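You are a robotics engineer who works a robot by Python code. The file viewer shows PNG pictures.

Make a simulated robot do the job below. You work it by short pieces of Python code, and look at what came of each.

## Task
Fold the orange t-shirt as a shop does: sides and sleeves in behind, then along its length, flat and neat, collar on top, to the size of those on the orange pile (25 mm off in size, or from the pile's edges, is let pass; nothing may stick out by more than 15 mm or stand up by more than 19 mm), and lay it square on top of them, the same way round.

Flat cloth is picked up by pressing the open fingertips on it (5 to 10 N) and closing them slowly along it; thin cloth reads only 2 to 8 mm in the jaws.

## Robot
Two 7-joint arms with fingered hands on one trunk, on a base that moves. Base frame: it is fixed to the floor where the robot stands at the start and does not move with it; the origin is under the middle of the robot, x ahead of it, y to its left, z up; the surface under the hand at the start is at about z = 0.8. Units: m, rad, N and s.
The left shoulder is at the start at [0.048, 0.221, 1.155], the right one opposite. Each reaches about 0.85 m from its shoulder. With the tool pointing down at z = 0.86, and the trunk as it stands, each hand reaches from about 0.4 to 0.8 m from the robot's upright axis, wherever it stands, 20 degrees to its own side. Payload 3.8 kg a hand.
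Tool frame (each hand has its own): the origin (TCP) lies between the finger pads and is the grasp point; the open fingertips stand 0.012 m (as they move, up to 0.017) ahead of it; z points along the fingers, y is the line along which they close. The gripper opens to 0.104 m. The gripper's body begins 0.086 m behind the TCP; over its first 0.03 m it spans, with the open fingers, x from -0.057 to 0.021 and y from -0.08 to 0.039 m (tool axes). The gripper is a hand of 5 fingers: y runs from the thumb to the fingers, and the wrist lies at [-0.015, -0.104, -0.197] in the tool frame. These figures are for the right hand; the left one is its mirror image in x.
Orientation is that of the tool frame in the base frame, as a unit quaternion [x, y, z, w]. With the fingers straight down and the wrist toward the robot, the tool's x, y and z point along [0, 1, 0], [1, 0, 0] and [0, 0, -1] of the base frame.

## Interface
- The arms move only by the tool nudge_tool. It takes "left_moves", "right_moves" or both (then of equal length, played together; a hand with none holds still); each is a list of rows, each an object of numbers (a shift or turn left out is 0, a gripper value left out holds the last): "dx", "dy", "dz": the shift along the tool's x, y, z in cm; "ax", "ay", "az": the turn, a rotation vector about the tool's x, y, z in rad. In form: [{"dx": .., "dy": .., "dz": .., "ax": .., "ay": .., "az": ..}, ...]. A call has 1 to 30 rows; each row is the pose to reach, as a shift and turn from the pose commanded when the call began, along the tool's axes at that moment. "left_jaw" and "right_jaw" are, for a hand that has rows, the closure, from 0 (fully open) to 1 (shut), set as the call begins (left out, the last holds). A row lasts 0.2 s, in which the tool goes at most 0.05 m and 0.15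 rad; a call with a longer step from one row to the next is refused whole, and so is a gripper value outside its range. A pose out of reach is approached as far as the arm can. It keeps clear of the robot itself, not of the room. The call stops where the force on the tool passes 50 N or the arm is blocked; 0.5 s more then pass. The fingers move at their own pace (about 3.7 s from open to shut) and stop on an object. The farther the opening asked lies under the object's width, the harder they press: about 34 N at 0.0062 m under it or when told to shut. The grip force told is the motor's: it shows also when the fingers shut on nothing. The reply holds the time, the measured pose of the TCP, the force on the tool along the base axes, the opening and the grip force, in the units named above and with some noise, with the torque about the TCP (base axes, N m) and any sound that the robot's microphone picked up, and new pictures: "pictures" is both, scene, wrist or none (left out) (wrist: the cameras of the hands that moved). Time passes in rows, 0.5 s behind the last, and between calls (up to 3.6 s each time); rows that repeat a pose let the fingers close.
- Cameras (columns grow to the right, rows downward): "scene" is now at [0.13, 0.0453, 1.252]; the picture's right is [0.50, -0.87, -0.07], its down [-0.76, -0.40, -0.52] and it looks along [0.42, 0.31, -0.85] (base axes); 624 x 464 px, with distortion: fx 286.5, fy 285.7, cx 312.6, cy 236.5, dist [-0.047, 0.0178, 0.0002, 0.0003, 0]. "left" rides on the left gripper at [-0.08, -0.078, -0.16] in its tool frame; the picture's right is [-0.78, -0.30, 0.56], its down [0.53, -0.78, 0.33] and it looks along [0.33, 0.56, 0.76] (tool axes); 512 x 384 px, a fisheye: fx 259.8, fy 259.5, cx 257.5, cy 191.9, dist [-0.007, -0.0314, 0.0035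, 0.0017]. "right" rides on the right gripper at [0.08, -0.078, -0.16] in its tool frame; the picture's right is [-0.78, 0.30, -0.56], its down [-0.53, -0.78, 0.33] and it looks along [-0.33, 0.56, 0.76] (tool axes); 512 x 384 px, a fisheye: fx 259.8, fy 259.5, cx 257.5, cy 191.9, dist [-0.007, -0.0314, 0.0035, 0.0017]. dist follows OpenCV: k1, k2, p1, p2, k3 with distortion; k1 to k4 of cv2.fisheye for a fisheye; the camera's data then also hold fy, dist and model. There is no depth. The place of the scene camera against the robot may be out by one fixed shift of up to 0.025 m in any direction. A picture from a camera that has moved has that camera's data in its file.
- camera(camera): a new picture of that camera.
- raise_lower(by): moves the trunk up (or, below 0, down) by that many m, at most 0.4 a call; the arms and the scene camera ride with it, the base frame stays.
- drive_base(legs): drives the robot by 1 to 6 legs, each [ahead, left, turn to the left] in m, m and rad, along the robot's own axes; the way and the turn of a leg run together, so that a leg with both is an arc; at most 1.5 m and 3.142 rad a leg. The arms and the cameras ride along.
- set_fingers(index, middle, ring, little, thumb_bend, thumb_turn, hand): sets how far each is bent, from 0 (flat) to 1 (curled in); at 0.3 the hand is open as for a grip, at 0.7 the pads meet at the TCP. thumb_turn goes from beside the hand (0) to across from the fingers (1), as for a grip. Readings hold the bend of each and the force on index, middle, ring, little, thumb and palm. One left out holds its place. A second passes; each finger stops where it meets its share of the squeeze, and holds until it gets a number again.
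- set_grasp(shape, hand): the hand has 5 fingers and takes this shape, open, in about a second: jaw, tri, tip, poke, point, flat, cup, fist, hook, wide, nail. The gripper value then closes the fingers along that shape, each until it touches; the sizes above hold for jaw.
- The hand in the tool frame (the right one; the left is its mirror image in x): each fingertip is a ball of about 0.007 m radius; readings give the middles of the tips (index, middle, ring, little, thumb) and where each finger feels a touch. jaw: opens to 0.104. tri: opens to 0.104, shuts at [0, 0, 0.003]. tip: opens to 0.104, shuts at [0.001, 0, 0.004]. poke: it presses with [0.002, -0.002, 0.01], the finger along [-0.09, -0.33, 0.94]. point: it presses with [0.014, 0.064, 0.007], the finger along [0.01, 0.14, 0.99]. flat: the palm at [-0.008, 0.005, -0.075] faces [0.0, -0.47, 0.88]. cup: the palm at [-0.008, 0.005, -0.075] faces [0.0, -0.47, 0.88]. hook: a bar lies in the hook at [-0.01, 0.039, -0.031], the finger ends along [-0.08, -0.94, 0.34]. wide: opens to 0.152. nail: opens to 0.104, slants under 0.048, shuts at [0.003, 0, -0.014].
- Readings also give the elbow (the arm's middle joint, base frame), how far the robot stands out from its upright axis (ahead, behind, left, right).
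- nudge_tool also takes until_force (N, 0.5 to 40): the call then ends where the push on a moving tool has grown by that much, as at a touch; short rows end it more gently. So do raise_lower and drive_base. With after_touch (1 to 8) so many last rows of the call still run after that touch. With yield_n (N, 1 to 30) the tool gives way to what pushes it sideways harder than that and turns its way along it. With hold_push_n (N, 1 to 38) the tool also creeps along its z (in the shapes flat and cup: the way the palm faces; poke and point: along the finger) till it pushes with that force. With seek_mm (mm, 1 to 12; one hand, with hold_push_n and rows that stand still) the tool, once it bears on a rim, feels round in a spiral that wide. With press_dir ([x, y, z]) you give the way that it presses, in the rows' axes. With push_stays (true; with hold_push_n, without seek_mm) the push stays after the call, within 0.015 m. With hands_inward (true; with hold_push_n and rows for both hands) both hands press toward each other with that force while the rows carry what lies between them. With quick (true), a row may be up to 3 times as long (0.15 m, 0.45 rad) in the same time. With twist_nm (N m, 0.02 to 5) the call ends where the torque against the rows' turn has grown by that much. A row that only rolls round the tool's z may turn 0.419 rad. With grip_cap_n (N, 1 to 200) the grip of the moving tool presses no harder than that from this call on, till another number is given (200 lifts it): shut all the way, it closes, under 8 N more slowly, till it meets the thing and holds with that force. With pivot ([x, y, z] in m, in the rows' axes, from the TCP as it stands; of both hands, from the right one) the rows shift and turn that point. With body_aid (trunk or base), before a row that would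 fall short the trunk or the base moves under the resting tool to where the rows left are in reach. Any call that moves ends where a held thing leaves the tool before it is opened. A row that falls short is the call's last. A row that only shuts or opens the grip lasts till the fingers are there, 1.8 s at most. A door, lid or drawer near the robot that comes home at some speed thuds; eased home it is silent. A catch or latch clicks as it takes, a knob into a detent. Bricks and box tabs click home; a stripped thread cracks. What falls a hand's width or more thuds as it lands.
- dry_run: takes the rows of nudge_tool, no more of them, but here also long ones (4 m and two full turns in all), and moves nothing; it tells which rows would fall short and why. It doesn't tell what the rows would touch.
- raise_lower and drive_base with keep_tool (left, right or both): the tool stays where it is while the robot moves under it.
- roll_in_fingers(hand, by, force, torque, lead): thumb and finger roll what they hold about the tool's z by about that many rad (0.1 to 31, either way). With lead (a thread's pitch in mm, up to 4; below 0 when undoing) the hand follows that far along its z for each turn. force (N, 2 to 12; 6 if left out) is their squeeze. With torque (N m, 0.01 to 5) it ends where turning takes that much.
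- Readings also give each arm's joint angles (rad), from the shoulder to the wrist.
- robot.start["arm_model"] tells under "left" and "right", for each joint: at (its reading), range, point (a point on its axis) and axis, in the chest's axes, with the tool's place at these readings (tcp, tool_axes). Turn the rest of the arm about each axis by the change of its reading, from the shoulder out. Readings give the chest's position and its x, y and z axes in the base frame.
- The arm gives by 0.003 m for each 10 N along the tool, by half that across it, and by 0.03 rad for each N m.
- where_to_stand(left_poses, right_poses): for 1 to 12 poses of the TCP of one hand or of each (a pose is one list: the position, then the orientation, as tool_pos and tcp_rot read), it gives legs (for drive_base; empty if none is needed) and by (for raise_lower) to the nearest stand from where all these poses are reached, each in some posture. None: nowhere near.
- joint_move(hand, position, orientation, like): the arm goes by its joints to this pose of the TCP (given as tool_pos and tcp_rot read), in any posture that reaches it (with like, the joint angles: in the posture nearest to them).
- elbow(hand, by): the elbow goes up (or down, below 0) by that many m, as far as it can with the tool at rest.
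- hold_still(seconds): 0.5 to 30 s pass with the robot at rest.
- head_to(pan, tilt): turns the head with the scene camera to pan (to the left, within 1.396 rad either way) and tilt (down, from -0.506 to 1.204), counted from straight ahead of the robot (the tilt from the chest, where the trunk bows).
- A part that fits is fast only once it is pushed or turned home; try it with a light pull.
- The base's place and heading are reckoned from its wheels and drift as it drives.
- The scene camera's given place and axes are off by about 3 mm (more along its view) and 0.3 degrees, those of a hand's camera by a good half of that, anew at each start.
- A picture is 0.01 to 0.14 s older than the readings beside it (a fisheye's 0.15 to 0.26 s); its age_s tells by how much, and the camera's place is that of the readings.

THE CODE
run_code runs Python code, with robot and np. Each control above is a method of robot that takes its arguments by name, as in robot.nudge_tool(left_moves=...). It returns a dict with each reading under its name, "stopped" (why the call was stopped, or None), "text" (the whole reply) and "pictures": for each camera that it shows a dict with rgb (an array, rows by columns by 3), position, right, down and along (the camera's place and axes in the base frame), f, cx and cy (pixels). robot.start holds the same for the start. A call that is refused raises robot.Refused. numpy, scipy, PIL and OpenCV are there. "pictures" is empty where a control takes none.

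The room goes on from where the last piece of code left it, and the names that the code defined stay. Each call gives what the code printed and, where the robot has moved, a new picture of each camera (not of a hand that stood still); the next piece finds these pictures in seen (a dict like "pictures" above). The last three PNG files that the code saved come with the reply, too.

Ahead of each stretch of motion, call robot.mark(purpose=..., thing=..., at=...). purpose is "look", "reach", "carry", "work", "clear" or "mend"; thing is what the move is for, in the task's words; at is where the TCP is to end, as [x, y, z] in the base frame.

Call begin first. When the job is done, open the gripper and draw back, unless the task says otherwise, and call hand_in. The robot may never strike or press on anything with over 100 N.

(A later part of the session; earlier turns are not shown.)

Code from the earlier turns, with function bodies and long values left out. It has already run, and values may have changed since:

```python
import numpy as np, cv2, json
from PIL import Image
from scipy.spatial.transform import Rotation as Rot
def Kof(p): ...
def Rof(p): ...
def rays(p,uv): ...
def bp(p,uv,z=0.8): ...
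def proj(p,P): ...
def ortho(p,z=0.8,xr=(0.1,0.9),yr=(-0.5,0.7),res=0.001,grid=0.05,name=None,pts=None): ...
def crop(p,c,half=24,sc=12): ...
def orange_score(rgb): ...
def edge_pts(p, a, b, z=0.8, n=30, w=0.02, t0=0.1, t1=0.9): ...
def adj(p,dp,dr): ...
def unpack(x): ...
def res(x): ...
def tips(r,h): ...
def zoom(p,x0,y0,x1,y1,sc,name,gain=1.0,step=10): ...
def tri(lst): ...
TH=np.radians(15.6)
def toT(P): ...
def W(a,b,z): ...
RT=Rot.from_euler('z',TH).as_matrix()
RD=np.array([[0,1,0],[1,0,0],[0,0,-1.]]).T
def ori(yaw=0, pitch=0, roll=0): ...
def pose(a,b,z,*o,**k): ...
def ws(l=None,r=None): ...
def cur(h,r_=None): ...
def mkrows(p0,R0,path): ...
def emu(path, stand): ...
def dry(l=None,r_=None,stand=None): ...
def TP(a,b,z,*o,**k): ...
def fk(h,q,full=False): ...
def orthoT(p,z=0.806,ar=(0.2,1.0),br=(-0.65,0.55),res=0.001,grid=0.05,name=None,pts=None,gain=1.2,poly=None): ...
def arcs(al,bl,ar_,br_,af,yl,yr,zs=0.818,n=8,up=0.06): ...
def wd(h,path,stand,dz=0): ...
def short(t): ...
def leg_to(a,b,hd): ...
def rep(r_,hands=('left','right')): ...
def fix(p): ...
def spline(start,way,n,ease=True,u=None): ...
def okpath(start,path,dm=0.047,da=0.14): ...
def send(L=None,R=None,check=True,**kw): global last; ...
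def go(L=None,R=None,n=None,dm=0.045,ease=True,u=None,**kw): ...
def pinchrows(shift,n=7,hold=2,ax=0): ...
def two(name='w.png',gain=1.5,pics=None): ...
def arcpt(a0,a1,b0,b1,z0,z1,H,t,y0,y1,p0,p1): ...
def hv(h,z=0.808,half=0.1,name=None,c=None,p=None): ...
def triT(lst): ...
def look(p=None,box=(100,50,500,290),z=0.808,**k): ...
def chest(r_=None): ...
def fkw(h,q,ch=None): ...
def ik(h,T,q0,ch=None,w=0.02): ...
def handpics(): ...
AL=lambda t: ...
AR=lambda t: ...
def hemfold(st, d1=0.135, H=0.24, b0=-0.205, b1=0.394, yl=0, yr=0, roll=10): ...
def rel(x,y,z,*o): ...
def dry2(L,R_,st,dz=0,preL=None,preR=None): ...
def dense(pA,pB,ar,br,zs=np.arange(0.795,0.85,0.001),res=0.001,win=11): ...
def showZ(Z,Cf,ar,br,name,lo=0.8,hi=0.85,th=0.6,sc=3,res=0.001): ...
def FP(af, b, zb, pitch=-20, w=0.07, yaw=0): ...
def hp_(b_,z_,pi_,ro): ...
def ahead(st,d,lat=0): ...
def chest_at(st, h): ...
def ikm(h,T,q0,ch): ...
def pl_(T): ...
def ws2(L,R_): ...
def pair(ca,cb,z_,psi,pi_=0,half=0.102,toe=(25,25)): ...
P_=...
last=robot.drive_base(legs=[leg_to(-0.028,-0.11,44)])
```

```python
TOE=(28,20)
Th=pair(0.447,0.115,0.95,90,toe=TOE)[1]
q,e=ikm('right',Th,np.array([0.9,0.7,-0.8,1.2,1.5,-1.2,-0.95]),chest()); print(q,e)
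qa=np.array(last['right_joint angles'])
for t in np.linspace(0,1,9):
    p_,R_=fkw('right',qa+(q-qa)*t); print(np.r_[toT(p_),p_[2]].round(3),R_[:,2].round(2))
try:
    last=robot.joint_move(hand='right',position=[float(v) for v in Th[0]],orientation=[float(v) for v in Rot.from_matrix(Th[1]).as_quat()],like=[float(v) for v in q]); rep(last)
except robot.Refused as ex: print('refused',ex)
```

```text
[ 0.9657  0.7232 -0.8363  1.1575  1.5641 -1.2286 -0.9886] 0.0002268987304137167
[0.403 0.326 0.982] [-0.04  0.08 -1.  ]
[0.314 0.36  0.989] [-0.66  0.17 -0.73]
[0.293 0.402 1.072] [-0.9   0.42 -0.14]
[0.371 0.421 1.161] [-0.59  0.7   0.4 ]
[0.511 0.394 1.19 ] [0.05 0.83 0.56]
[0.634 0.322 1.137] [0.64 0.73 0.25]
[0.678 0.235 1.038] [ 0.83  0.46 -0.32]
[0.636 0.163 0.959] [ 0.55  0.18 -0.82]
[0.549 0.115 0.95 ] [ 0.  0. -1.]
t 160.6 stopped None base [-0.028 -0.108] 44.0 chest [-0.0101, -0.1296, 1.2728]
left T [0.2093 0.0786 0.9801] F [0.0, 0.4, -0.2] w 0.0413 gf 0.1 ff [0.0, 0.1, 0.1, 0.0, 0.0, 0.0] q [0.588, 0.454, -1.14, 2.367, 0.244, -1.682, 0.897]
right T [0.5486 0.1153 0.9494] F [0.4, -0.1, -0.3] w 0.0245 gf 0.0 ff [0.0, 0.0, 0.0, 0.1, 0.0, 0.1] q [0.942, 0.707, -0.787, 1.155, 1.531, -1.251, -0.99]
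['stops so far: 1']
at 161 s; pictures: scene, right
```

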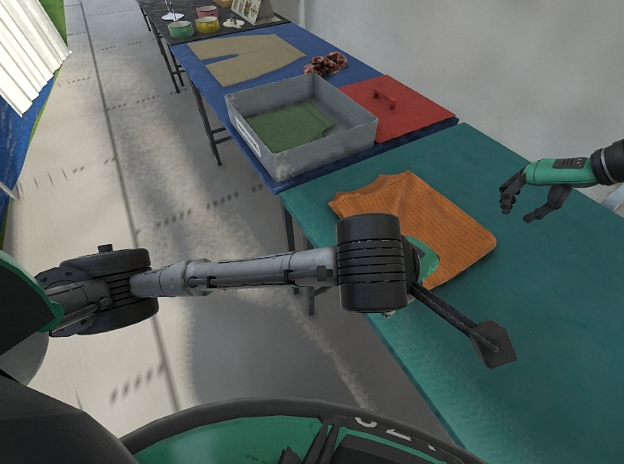

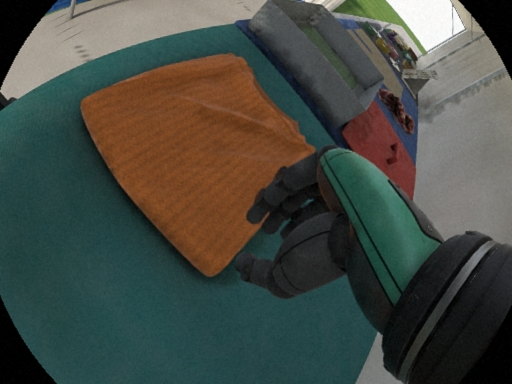

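```python
def HP(af,bf,z_,yaw,w=0.05,pitch=0):
    # TCP pose with the fingers' line at (af,bf)
    t=np.radians(yaw); d=w/2+0.0075
    return TP(af-d*np.cos(t),bf-d*np.sin(t),z_,yaw,pitch)
print(short(dry([TP(0.28,0.10,0.95,40),HP(0.36,0.153,0.88,62),HP(0.36,0.153,0.815,62)],[HP(0.536,0.155,0.92,115),HP(0.536,0.155,0.88,118),HP(0.536,0.155,0.815,118)])))
go([TP(0.28,0.10,0.945,42),HP(0.36,0.153,0.875,62,pitch=2)],[HP(0.538,0.152,0.915,115),HP(0.536,0.155,0.875,118,pitch=1)],n=9,left_jaw=0.52,right_jaw=0.52)
hp,_=handpics()
Image.fromarray(np.hstack([hv('left',z=0.822,p=hp['left']),hv('right',z=0.822,p=hp['right'])])).save('h.png')
```

```text
every row is in reach
t 162.9 stopped None base [-0.028 -0.108] 44.0 chest [-0.0099, -0.1296, 1.2733]
left T [0.3449 0.1241 0.8754] F [-0.1, 0.2, -0.2] w 0.0482 gf 0.1 ff [0.0, 0.1, 0.0, 0.1, 0.0, 0.0] q [0.62, -0.023, -1.171, 1.506, -0.152, -1.681, 1.417]
right T [0.5517 0.126  0.8751] F [0.0, -0.3, -0.1] w 0.0487 gf 0.2 ff [0.0, 0.0, 0.0, 0.0, 0.0, 0.0] q [0.955, 0.525, -0.794, 0.798, 1.553, -1.248, -1.351]
["left joints allow a turn about the tool's z of: [3.142, -0.524]", "right joints allow a turn about the tool's z of: [3.142, -0.175]", 'stops so far: 1']
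at 163 s; pictures: scene, right, left, h.png
```

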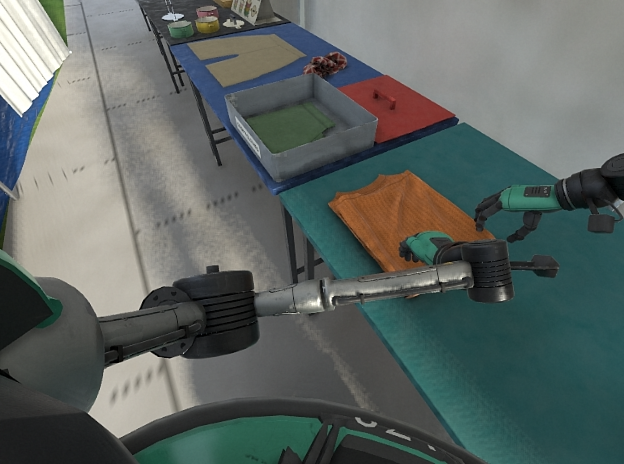

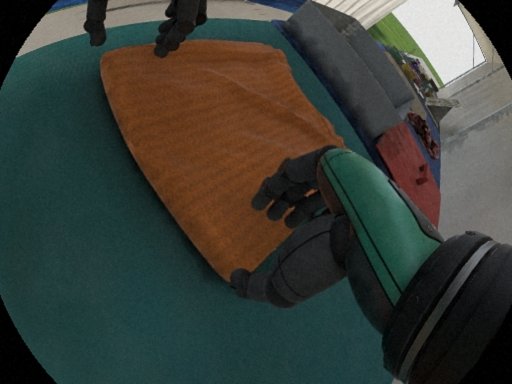

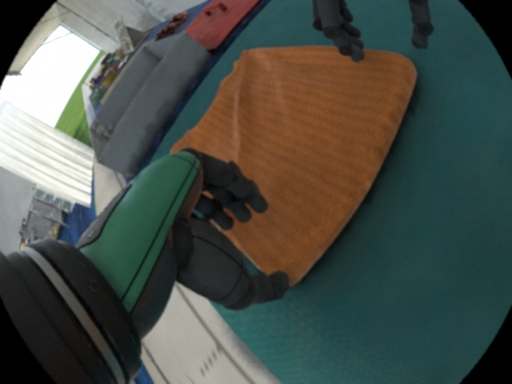

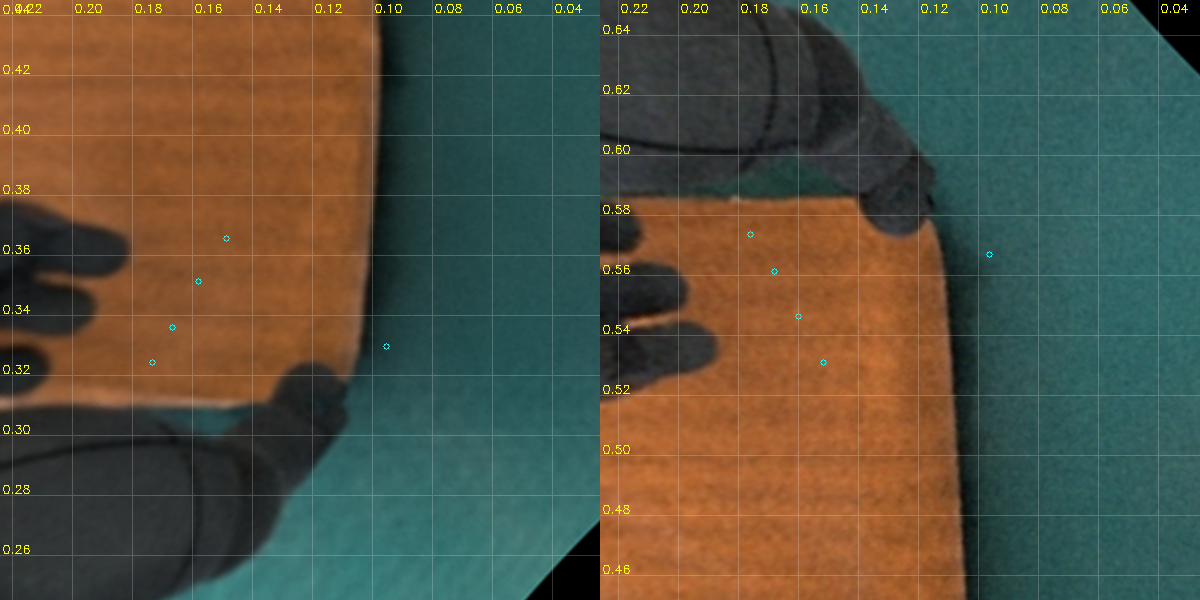

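```python
zs=[0.862,0.848,0.836,0.828,0.823,0.819,0.816,0.813,0.81]
send([HP(0.36,0.152,z_,62,pitch=2.5) for z_ in zs],[HP(0.535,0.161,z_,118,pitch=1.5) for z_ in zs],until_force=3)
robot.mark(purpose="work",thing="cross fold of the folded orange t-shirt",at=list(W(0.356,0.145,0.817)))
last=robot.nudge_tool(left_moves=[{}]*4,right_moves=[{}]*4,hold_push_n=7); rep(last)
def bal(h):
    R=cur(h)[1]; F=np.array(last[h+'_contact_force']); M=np.array(last[h+'_moment']); return round(float((R.T@M)[0]/(R.T@F)[2]),4)
print('load centre along tool y',bal('left'),bal('right'),last['left_moment'],last['right_moment'])
hp,_=handpics(); two(gain=1.8,pics=hp)
```

```text
t 166.2 stopped stopped in row 9 (left hand): the force on the tool changed by as much as was asked; the commanded pose now lies on the row's line, as far along as the tool got base [-0.028 -0.108] 44.0 chest [-0.0102, -0.13, 1.2725]
left T [0.3444 0.1232 0.8177] F [-0.9, 0.0, 2.6] w 0.0493 gf 0.0 ff [0.1, 0.0, 0.1, 0.0, 0.1, 0.0] q [0.621, -0.021, -1.265, 1.36, -0.143, -1.553, 1.539]
right T [0.5509 0.1327 0.8192] F [0.1, 0.2, 2.0] w 0.0496 gf 0.1 ff [0.0, 0.0, 0.1, 0.0, 0.1, 0.0] q [1.002, 0.356, -0.77, 0.429, 1.562, -1.192, -1.59]
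["left joints allow a turn about the tool's z of: [2.793, -0.349]", "right joints allow a turn about the tool's z of: [2.967, 0.0]", 'stops so far: 1', "stopped in row 9 (left hand): the force on the tool changed by as much as was asked; the commanded pose now lies on the row's line, as far along as the tool got"]
t 167.5 stopped None base [-0.028 -0.108] 44.0 chest [-0.0113, -0.1305, 1.2724]
left T [0.344  0.1225 0.8163] F [-0.9, -0.1, 5.7] w 0.0498 gf 0.1 ff [0.0, 0.1, 0.0, 0.1, 0.0, 0.1] q [0.62, -0.023, -1.269, 1.353, -0.15, -1.546, 1.543]
right T [0.5509 0.1326 0.8174] F [0.4, -0.6, 6.5] w 0.0487 gf 0.0 ff [0.0, 0.0, 0.0, 0.0, 0.1, 0.0] q [1.016, 0.335, -0.764, 0.377, 1.566, -1.19, -1.621]
["left joints allow a turn about the tool's z of: [2.793, -0.349]", "right joints allow a turn about the tool's z of: [2.967, 0.0]", 'stops so far: 1']
load centre along tool y 0.0257 0.0336 [0.15, 0.0, 0.0] [0.16, 0.15, 0.02]
at 168 s; pictures: scene, right, left, w.png
```

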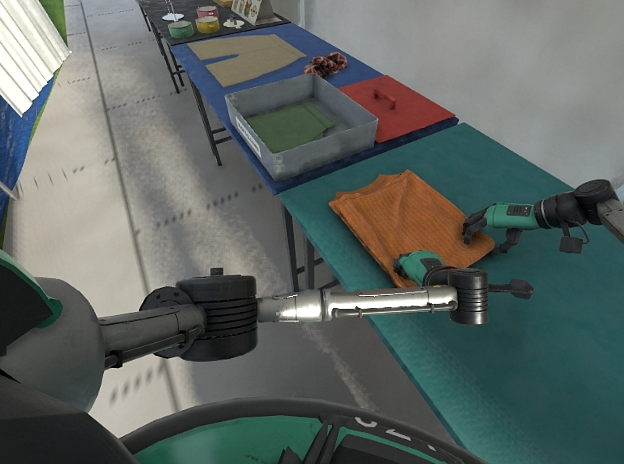

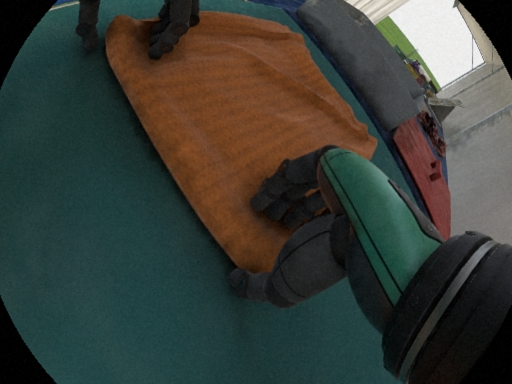

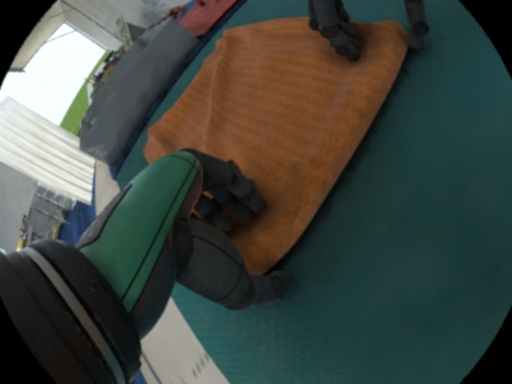

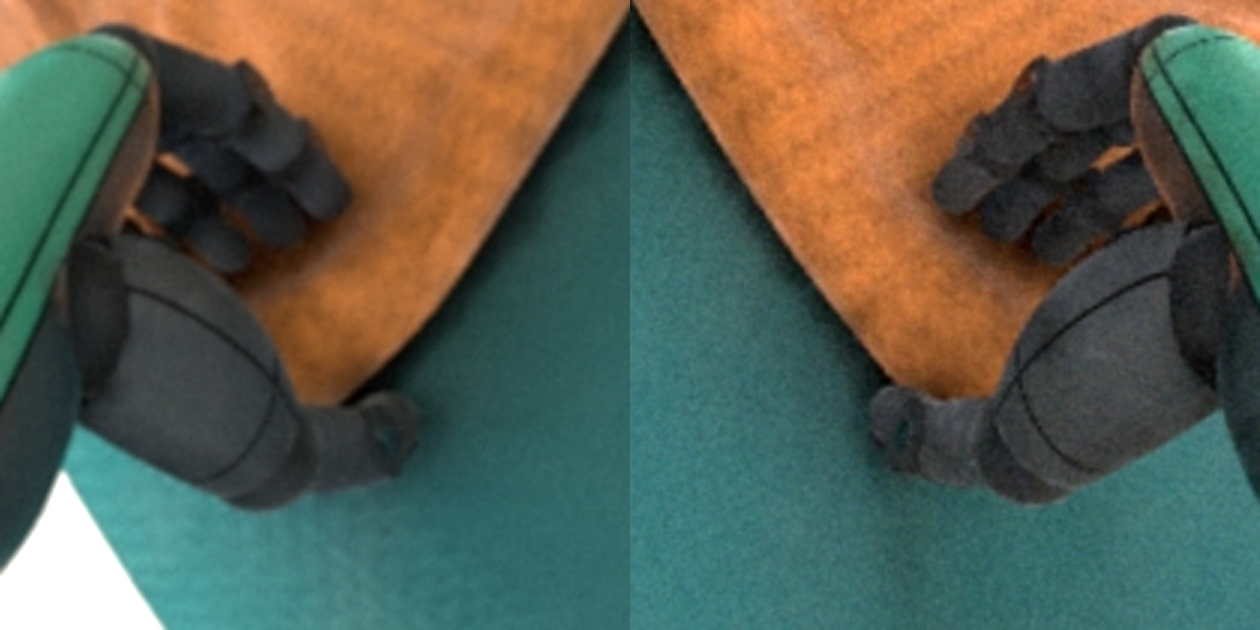

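```python
pics,r_=handpics()
two('w.png',1.5,pics)
p=look(box=(120,80,560,400),ar=(0.2,0.8),br=(-0.1,0.6),res=0.0008)
print(bal('left'),bal('right'))
```

```text
0.0257 0.0336
at 171 s; pictures: w.png, z1.png, o2.png
```

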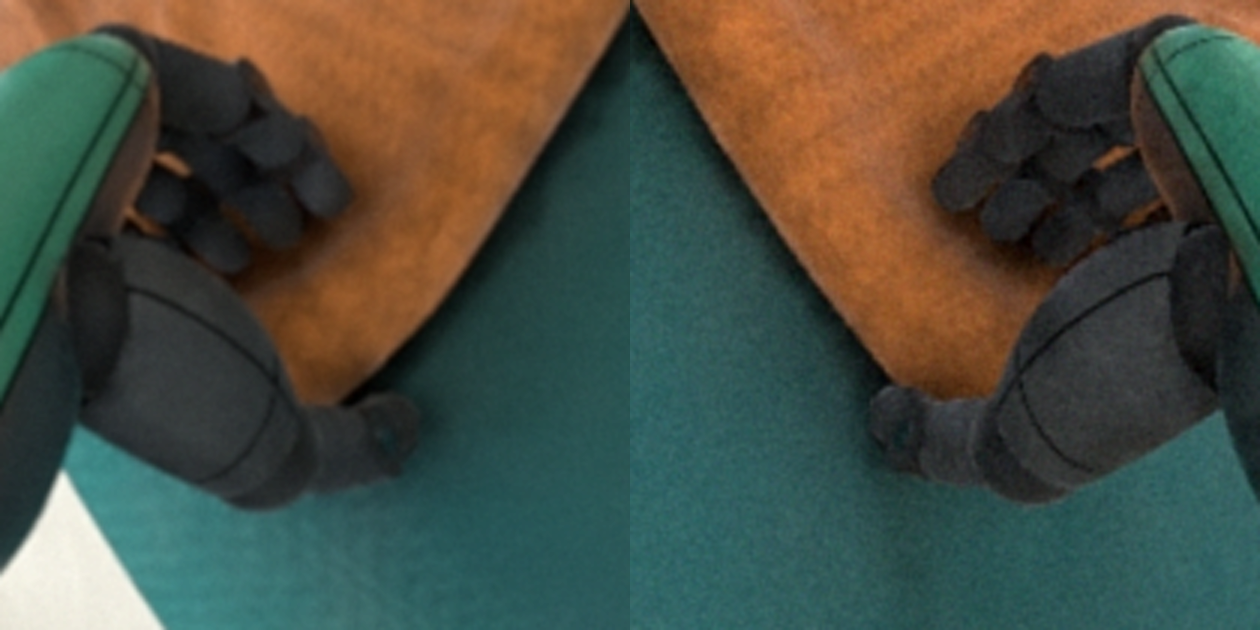

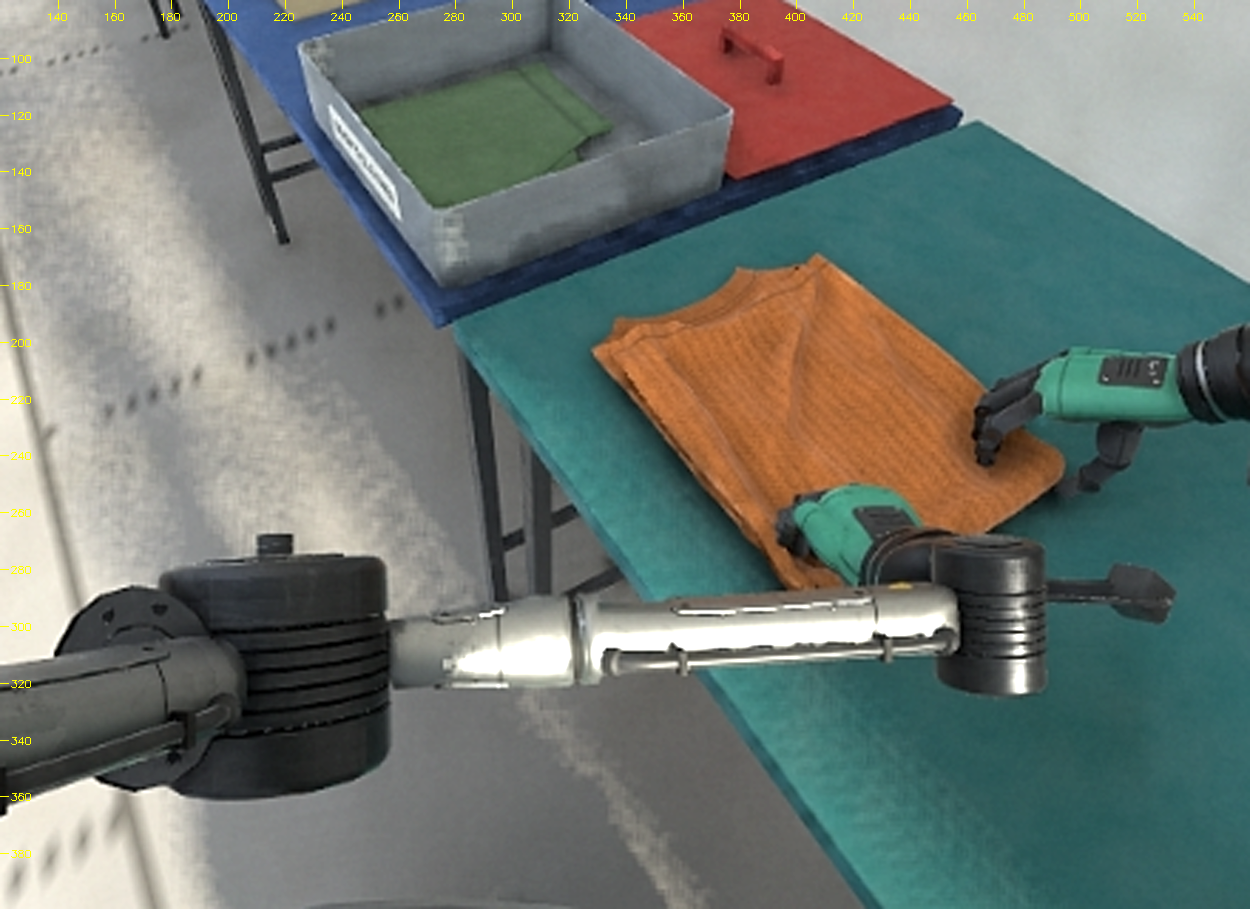

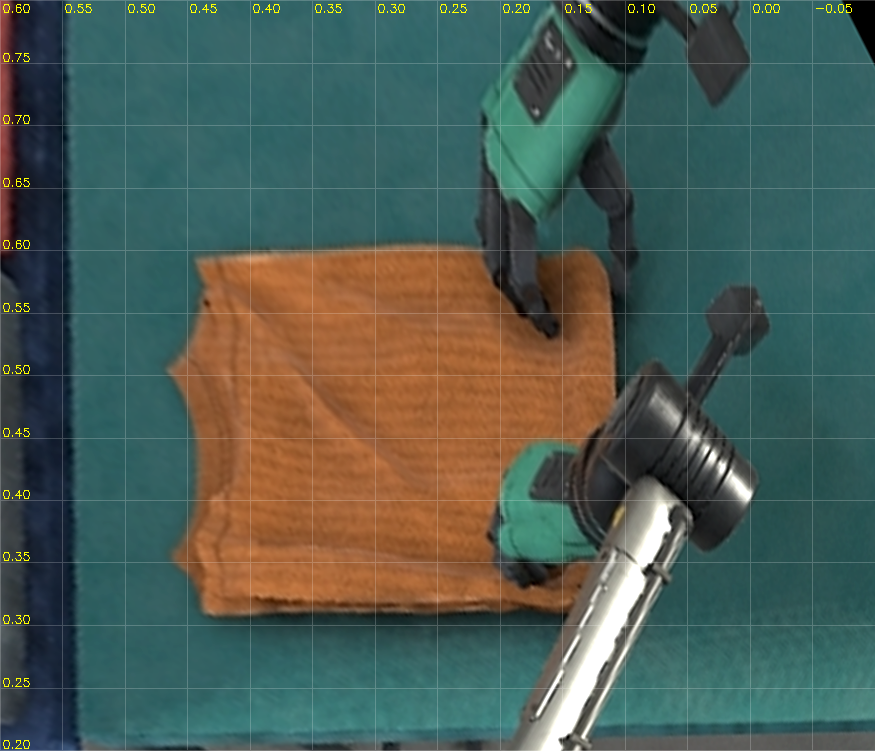

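```python
robot.mark(purpose='work',thing='orange t-shirt: pinch the cross fold',at=list(map(float,W(0.357,0.146,0.816))))
last=robot.nudge_tool(left_moves=[dict(ax=-0.02)]*4,right_moves=[dict(ax=-0.028)]*4,hold_push_n=7,grip_cap_n=32)
rep(last); print(bal('left'),bal('right'),last['left_moment'],last['right_moment'])
for h in ('left','right'): print(h,np.c_[toT(tips(last,h)),tips(last,h)[:,2]].round(4))
```

```text
t 171.6 stopped None base [-0.028 -0.108] 44.0 chest [-0.0114, -0.1307, 1.2724]
left T [0.3442 0.1225 0.8154] F [-1.5, 0.0, 5.9] w 0.05 gf 0.1 ff [0.0, 0.1, 0.0, 0.1, 0.1, 0.0] q [0.618, -0.024, -1.279, 1.351, -0.168, -1.545, 1.557]
right T [0.5509 0.1327 0.8163] F [0.7, -1.3, 8.1] w 0.0494 gf 0.0 ff [0.0, 0.0, 0.0, 0.0, 0.1, 0.0] q [1.025, 0.323, -0.745, 0.332, 1.583, -1.194, -1.667]
["left joints allow a turn about the tool's z of: [2.793, -0.349]", "right joints allow a turn about the tool's z of: [2.967, 0.0]", 'stops so far: 1']
0.0349 0.0243 [0.2, -0.05, 0.01] [0.14, 0.14, 0.04]
left [[0.3646 0.149  0.814 ]
 [0.3504 0.1568 0.8142]
 [0.3347 0.1651 0.8181]
 [0.3227 0.1714 0.8292]
 [0.3294 0.0937 0.8105]]
right [[0.5304 0.1586 0.8142]
 [0.5455 0.1668 0.8148]
 [0.5607 0.1746 0.8184]
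 [0.5731 0.1823 0.83  ]
 [0.5663 0.1032 0.8113]]
at 172 s; pictures: scene
```

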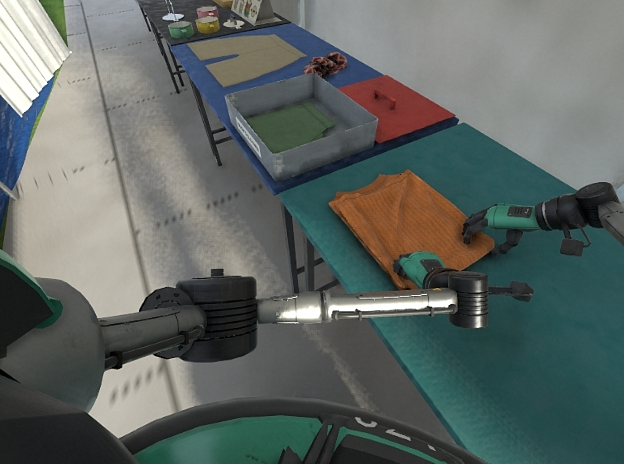

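```python
def prow(shift,ax0,ax1,n=9,hold=3):
    rows=[]
    for i in range(n+hold):
        s=min(1,(i+1)/n)
        rows.append(dict(dy=shift*100*s,ax=ax0+(ax1-ax0)*s))
    return rows
Lr=prow(0.021,-0.025,-0.06); Rr=prow(0.021,-0.02,-0.055)
print(robot.dry_run(left_moves=Lr,right_moves=Rr)['text'])
```

```text
every row is in reach
left fingertips at the last pose, as now bent (base frame): [[0.316, 0.262, 0.814], [0.299, 0.266, 0.814], [0.282, 0.27, 0.818], [0.269, 0.272, 0.83], [0.296, 0.2, 0.807]]
right fingertips at the last pose, as now bent (base frame): [[0.453, 0.31, 0.814], [0.466, 0.322, 0.814], [0.478, 0.333, 0.818], [0.488, 0.345, 0.83], [0.502, 0.267, 0.808]]
at 172 s; pictures: scene
```

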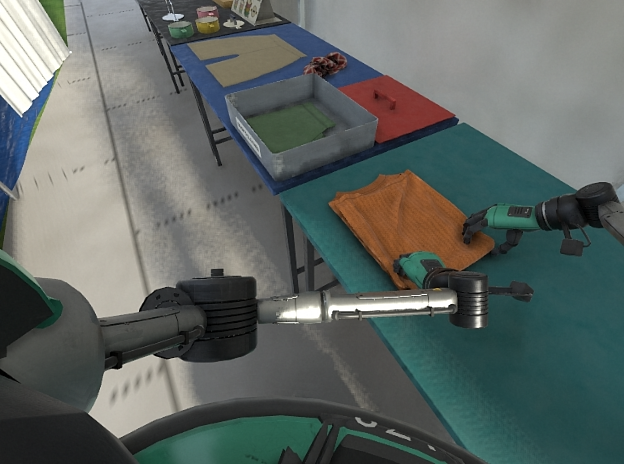

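```python
def prow2(h,ax0,ax1,g0=0.033,g1=0.011,n=9,hold=3):
    R0=cur(h)[1]; rows=[]
    f0=np.array([0,g0,0.004])
    for i in range(n+hold):
        s=min(1,(i+1)/n); ax=ax0+(ax1-ax0)*s
        Rr_=Rot.from_rotvec([ax,0,0]).as_matrix()
        d=f0-Rr_@np.array([0,g0+(g1-g0)*s,0.004])
        rows.append(dict(dy=float(d[1]*100),dz=float(d[2]*100),ax=float(ax)))
    return rows
Lr=prow2('left',-0.012,-0.11); Rr=prow2('right',-0.008,-0.105)
print(Lr[0],Lr[-1])
t=robot.dry_run(left_moves=Lr,right_moves=Rr)['text']; print(t[:200])
if 'every row is in reach' in t:
    last=robot.nudge_tool(left_moves=Lr,right_moves=Rr,left_jaw=1,right_jaw=1,hold_push_n=7,grip_cap_n=32,pictures='both')
    rep(last); print(bal('left'),bal('right')); two()
```

```text
{'dy': 0.2360900580225419, 'dz': 0.07003694064621623, 'ax': -0.02288888888888889} {'dy': 2.162736971912764, 'dz': 0.12317369173821353, 'ax': -0.11}
right hand would fall short: row 5, 6, 7, 8, 9, 10, 11, 12 (row 5: the arm is stretched; short by 0.003 m and 0.017 rad; the last pose is in reach with the trunk moved by -0.1 m; with body_aid the rob
at 172 s; pictures: scene
```

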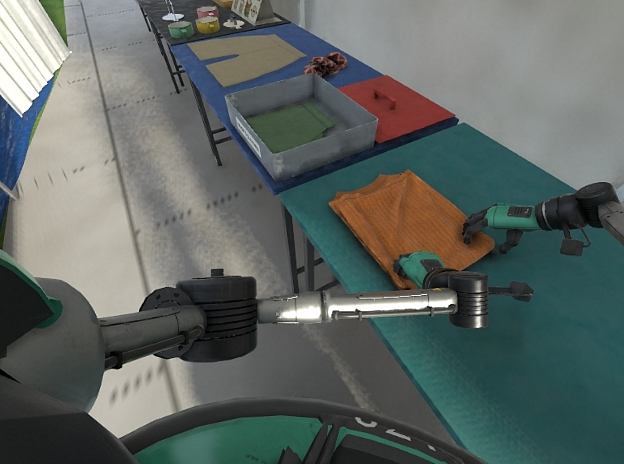

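```python
def prow2(h,ax0,ax1,g0=0.033,g1=0.011,n=9,hold=3,ay=0,az=0):
    R0=cur(h)[1]; rows=[]
    f0=np.array([0,g0,0.004])
    for i in range(n+hold):
        s=min(1,(i+1)/n); ax=ax0+(ax1-ax0)*s
        rv=[ax,ay*s,az*s]
        Rr_=Rot.from_rotvec(rv).as_matrix()
        d=f0-Rr_@np.array([0,g0+(g1-g0)*s,0.004])
        rows.append(dict(dx=float(d[0]*100),dy=float(d[1]*100),dz=float(d[2]*100),ax=float(ax),ay=float(rv[1]),az=float(rv[2])))
    return rows
for ay in (-0.08,-0.05,0,0.05):
  for az in (0,0.06,-0.06):
    Rr=prow2('right',-0.008,-0.1,ay=ay,az=az)
    print(ay,az,robot.dry_run(right_moves=Rr)['text'][:130].replace('\n',' '))
```

```text
-0.08 0 every row is in reach right fingertips at the last pose, as now bent (base frame): [[0.453, 0.311, 0.814], [0.465, 0.322, 0.815], 
-0.08 0.06 every row is in reach right fingertips at the last pose, as now bent (base frame): [[0.454, 0.312, 0.814], [0.467, 0.323, 0.815], 
-0.08 -0.06 every row is in reach right fingertips at the last pose, as now bent (base frame): [[0.452, 0.309, 0.814], [0.464, 0.322, 0.815], 
-0.05 0 every row is in reach right fingertips at the last pose, as now bent (base frame): [[0.453, 0.311, 0.814], [0.465, 0.322, 0.815], 
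-0.05 0.06 every row is in reach right fingertips at the last pose, as now bent (base frame): [[0.454, 0.312, 0.814], [0.467, 0.323, 0.815], 
-0.05 -0.06 every row is in reach right fingertips at the last pose, as now bent (base frame): [[0.452, 0.309, 0.814], [0.464, 0.322, 0.815], 
0 0 right hand would fall short: row 7, 8, 9, 10, 11, 12 (row 7: the arm is stretched; short by 0.004 m and 0.017 rad; the last pose i
0 0.06 every row is in reach right fingertips at the last pose, as now bent (base frame): [[0.454, 0.312, 0.814], [0.467, 0.323, 0.814], 
0 -0.06 right hand would fall short: row 4, 5, 6, 7, 8, 9, 10, 11, 12 (row 4: the arm is stretched; short by 0.004 m and 0.017 rad; the la
0.05 0 right hand would fall short: row 3, 4, 5, 6, 7, 8, 9, 10, 11, 12 (row 3: the arm is stretched; short by 0.003 m and 0.017 rad; the
0.05 0.06 right hand would fall short: row 5, 6, 7, 8, 9, 10, 11, 12 (row 5: the arm is stretched; short by 0.004 m and 0.017 rad; the last 
0.05 -0.06 right hand would fall short: row 2, 3, 4, 5, 6, 7, 8, 9, 10, 11, 12 (row 2: the arm is stretched; short by 0.003 m and 0.017 rad;
at 172 s; pictures: scene
```

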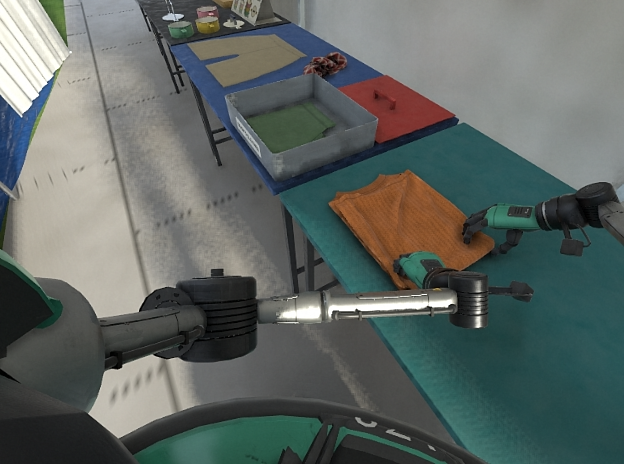

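```python
Lr=prow2('left',-0.012,-0.11); Rr=prow2('right',-0.008,-0.105,ay=-0.05,az=0.015)
t=robot.dry_run(left_moves=Lr,right_moves=Rr)['text']; print(t[:200])
if 'every row is in reach' in t:
    last=robot.nudge_tool(left_moves=Lr,right_moves=Rr,left_jaw=1,right_jaw=1,hold_push_n=7,grip_cap_n=32,pictures='both')
    rep(last); print(bal('left'),bal('right')); two()
```

```text
every row is in reach
left fingertips at the last pose, as now bent (base frame): [[0.316, 0.263, 0.814], [0.299, 0.266, 0.814], [0.283, 0.27, 0.818], [0.269, 0.272, 0.83], [0.296, 0.201, 0.804]]
righ
t 174.5 stopped None base [-0.028 -0.108] 44.0 chest [-0.0113, -0.1307, 1.2724]
left T [0.3547 0.1423 0.8163] F [-0.1, 1.1, 6.6] w 0.0011 gf 32.0 ff [0.0, 0.1, 0.0, 0.0, 0.0, 0.1] q [0.634, -0.023, -1.309, 1.307, -0.253, -1.508, 1.597]
right T [0.54   0.1513 0.8172] F [0.8, -0.5, 6.7] w 0.0011 gf 31.6 ff [0.1, 0.1, 0.0, 0.0, 0.1, 0.0] q [0.923, 0.365, -0.681, 0.496, 1.632, -1.138, -1.656]
["left joints allow a turn about the tool's z of: [2.967, -0.349]", "right joints allow a turn about the tool's z of: [2.967, 0.0]", 'stops so far: 1']
0.0115 0.0085
at 174 s; pictures: scene, right, left, w.png
```

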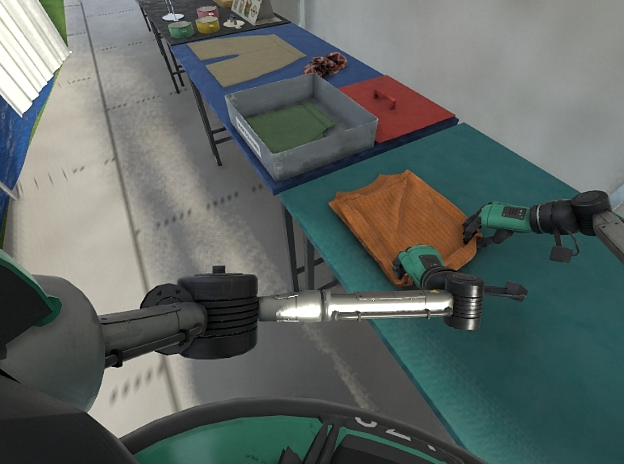

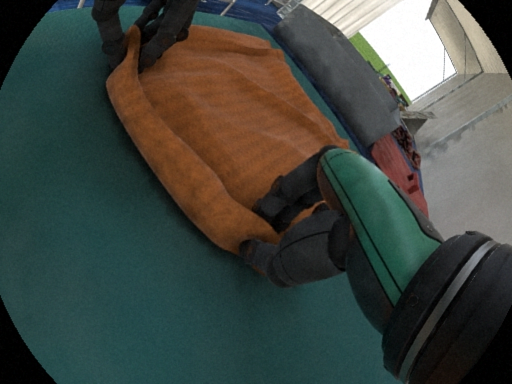

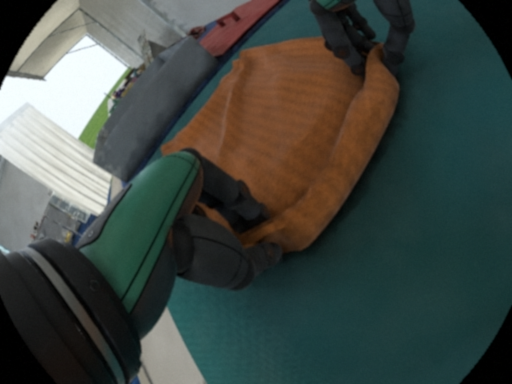

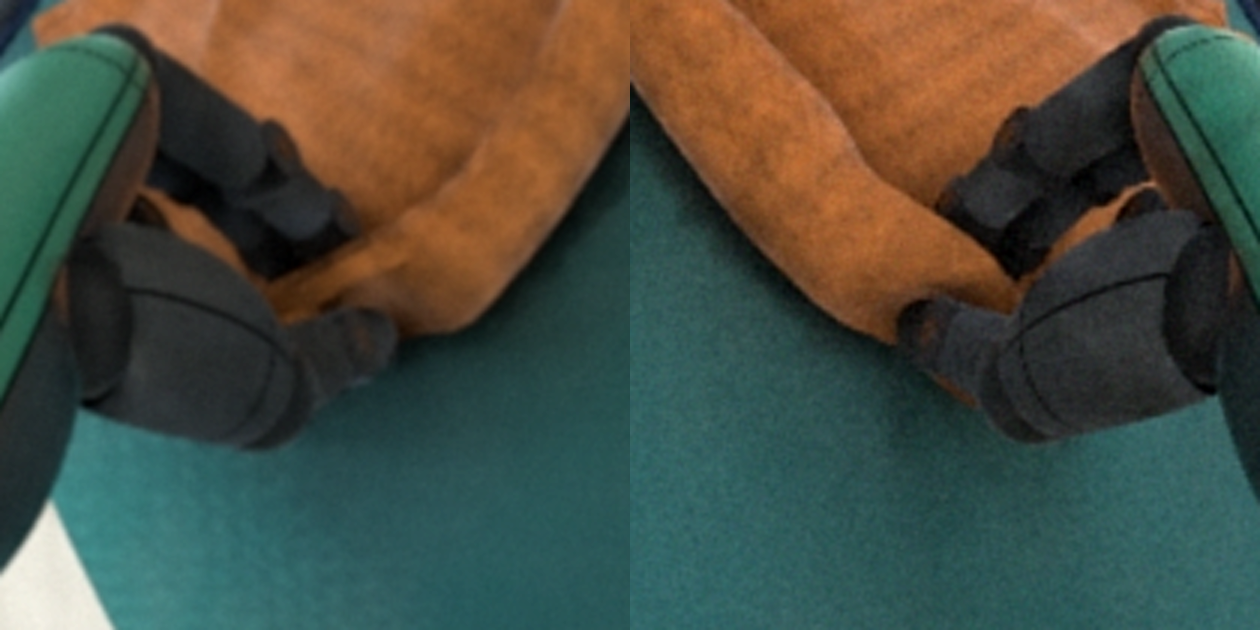

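```python
zoom(seen['right'],60,0,220,120,6,'z1.png',1.8,20)
zoom(seen['left'],290,0,450,120,6,'z2.png',1.6,20)
zoom(seen['scene'],370,180,520,310,7,'z3.png',1.4,20)
```

```text
at 174 s; pictures: z1.png, z2.png, z3.png
```

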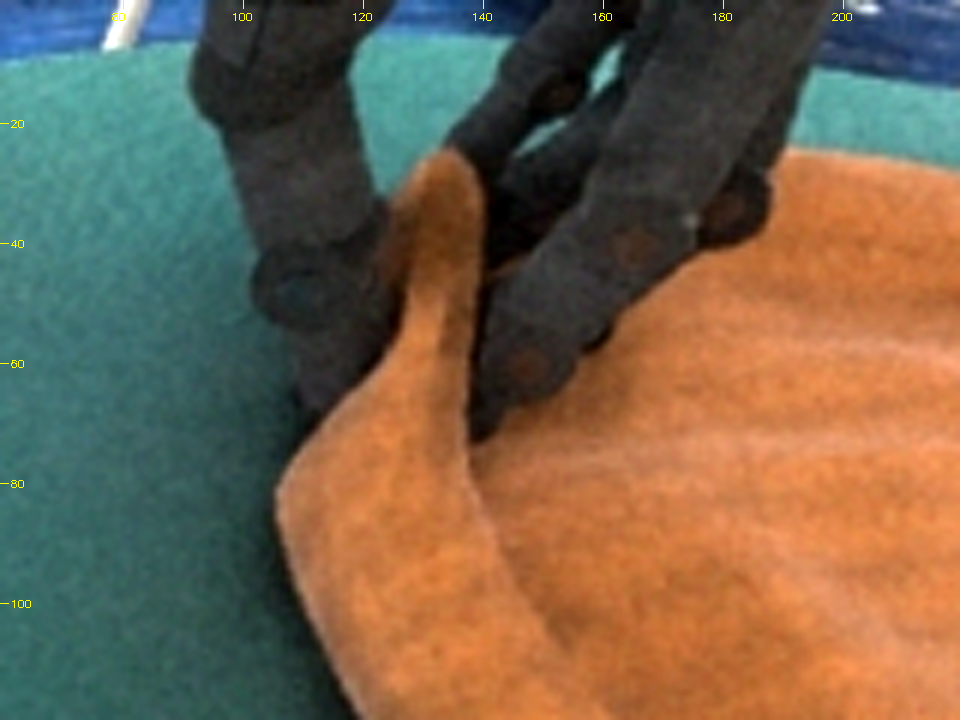

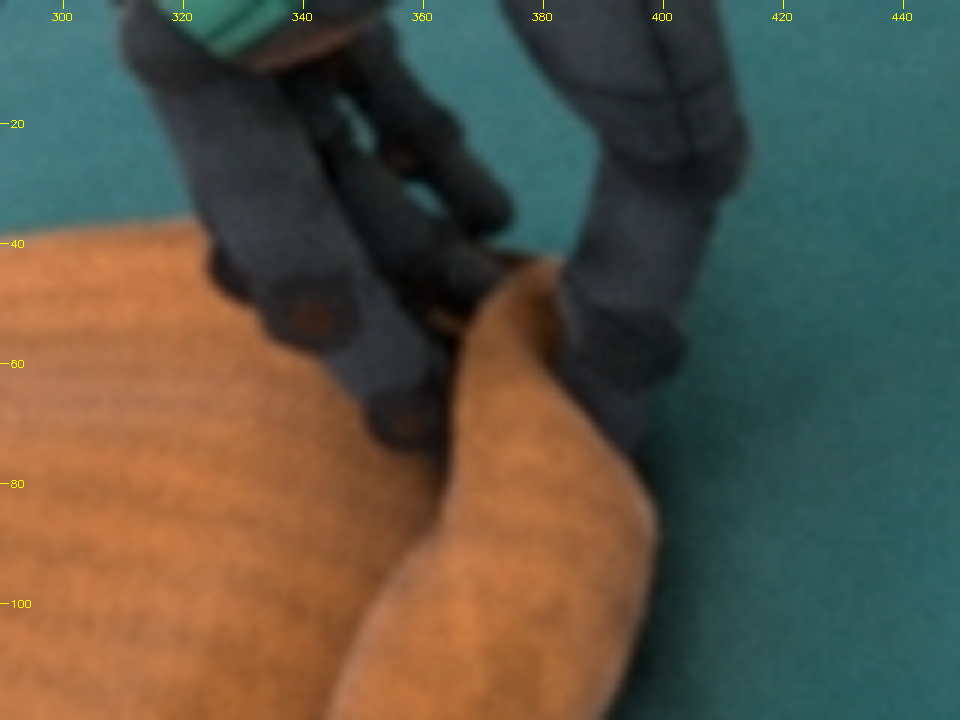

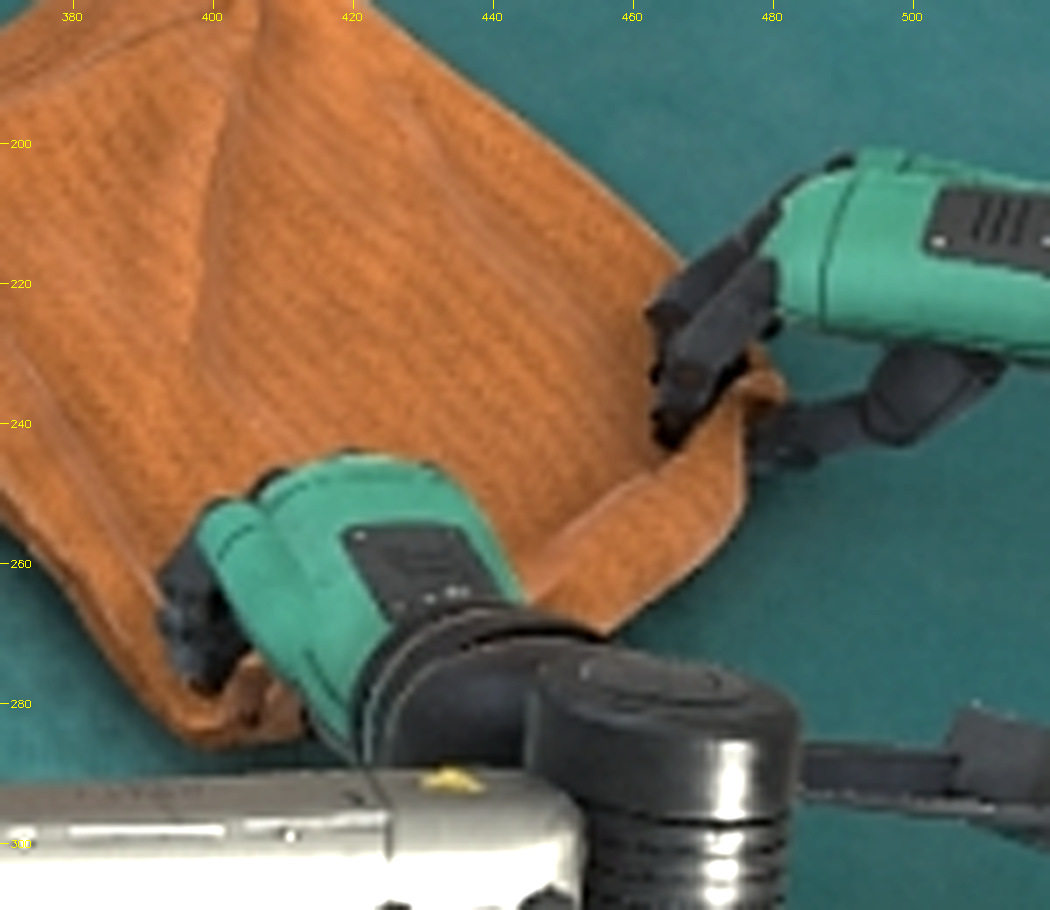

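```python
L0=cur('left'); R0=cur('right'); C0=(L0[0]+R0[0])/2
d_=toT(L0[0])-toT(R0[0]); PSI0=np.degrees(np.arctan2(d_[1],d_[0]))%360-90; print(PSI0,np.linalg.norm(d_),toT(C0))
def Rpair(psi,pitch): return RT@Rot.from_euler('z',psi,degrees=True).as_matrix()@Rot.from_euler('y',-pitch,degrees=True).as_matrix()
Rp0=Rpair(PSI0,0)
def rigid(ca,cb,z,psi,pitch=0,spread=0):
    Rp=Rpair(psi,pitch); M=Rp@Rp0.T; C=W(ca,cb,z); out=[]
    for (p_,R_),sg in ((L0,1),(R0,-1)):
        q=M@(p_-C0); q[2]=0
        out.append((C+q+Rp[:,1]*sg*spread/2,M@R_))
    return out
def rgo(wps,n=None,dm=0.045,ease=True,u=None,**kw):
    P=[rigid(*w) for w in wps]
    return go([p[0] for p in P],[p[1] for p in P],n=n,dm=dm,ease=ease,u=u,**kw)
robot.mark(purpose='carry',thing='orange t-shirt (folded) to the orange pile',at=list(map(float,W(0.447,0.17,0.92))))
rgo([(0.447,0.150,0.85,PSI0,0),(0.447,0.168,0.92,PSI0,0)],n=7,pictures='both')
```

```text
92.75678273292621 0.18543613455850502 [0.4474 0.1468]
t 176.4 stopped None base [-0.028 -0.108] 44.0 chest [-0.0099, -0.1291, 1.2723]
left T [0.3552 0.1642 0.9154] F [0.3, 0.7, -1.1] w 0.001 gf 32.1 ff [0.0, 0.1, 0.0, 0.0, 0.0, 0.1] q [0.723, 0.042, -1.206, 1.567, -0.166, -1.705, 1.433]
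right T [0.5401 0.1734 0.9161] F [0.0, 0.1, -0.5] w 0.0 gf 32.5 ff [0.0, 0.0, 0.0, 0.1, 0.0, 0.0] q [0.944, 0.489, -0.688, 0.864, 1.566, -1.215, -1.325]
["left joints allow a turn about the tool's z of: [3.316, -0.698]", "right joints allow a turn about the tool's z of: [3.142, -0.349]", 'stops so far: 1']
at 176 s; pictures: scene, right, left
```

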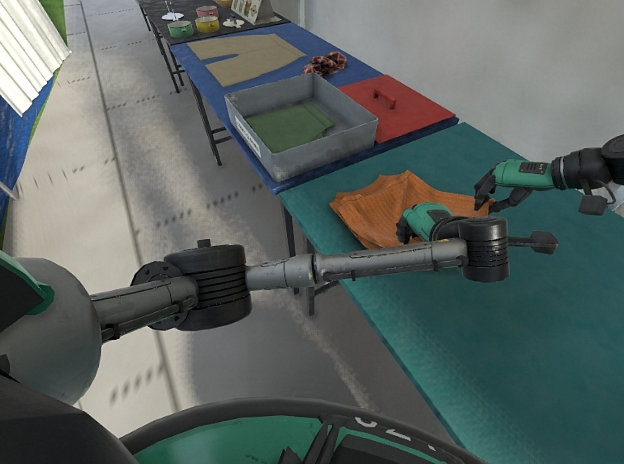

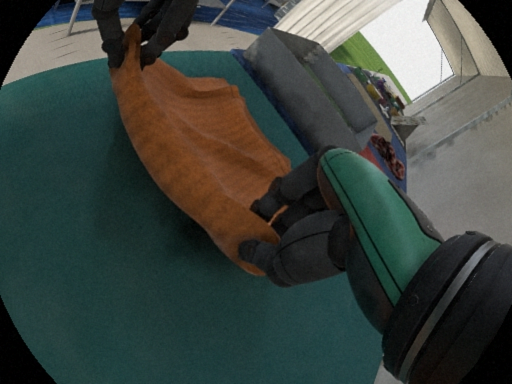

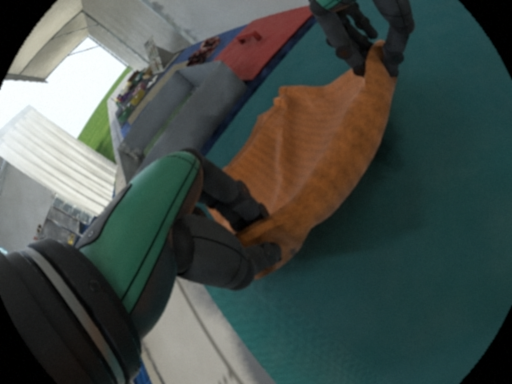

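```python
zoom(seen['right'],80,0,340,290,3.5,'z1.png',1.8,20)
zoom(seen['left'],170,0,430,290,3.5,'z2.png',1.6,20)
zoom(seen['scene'],310,140,540,290,5,'z3.png',1.4,20)
```

```text
at 176 s; pictures: z1.png, z2.png, z3.png
```

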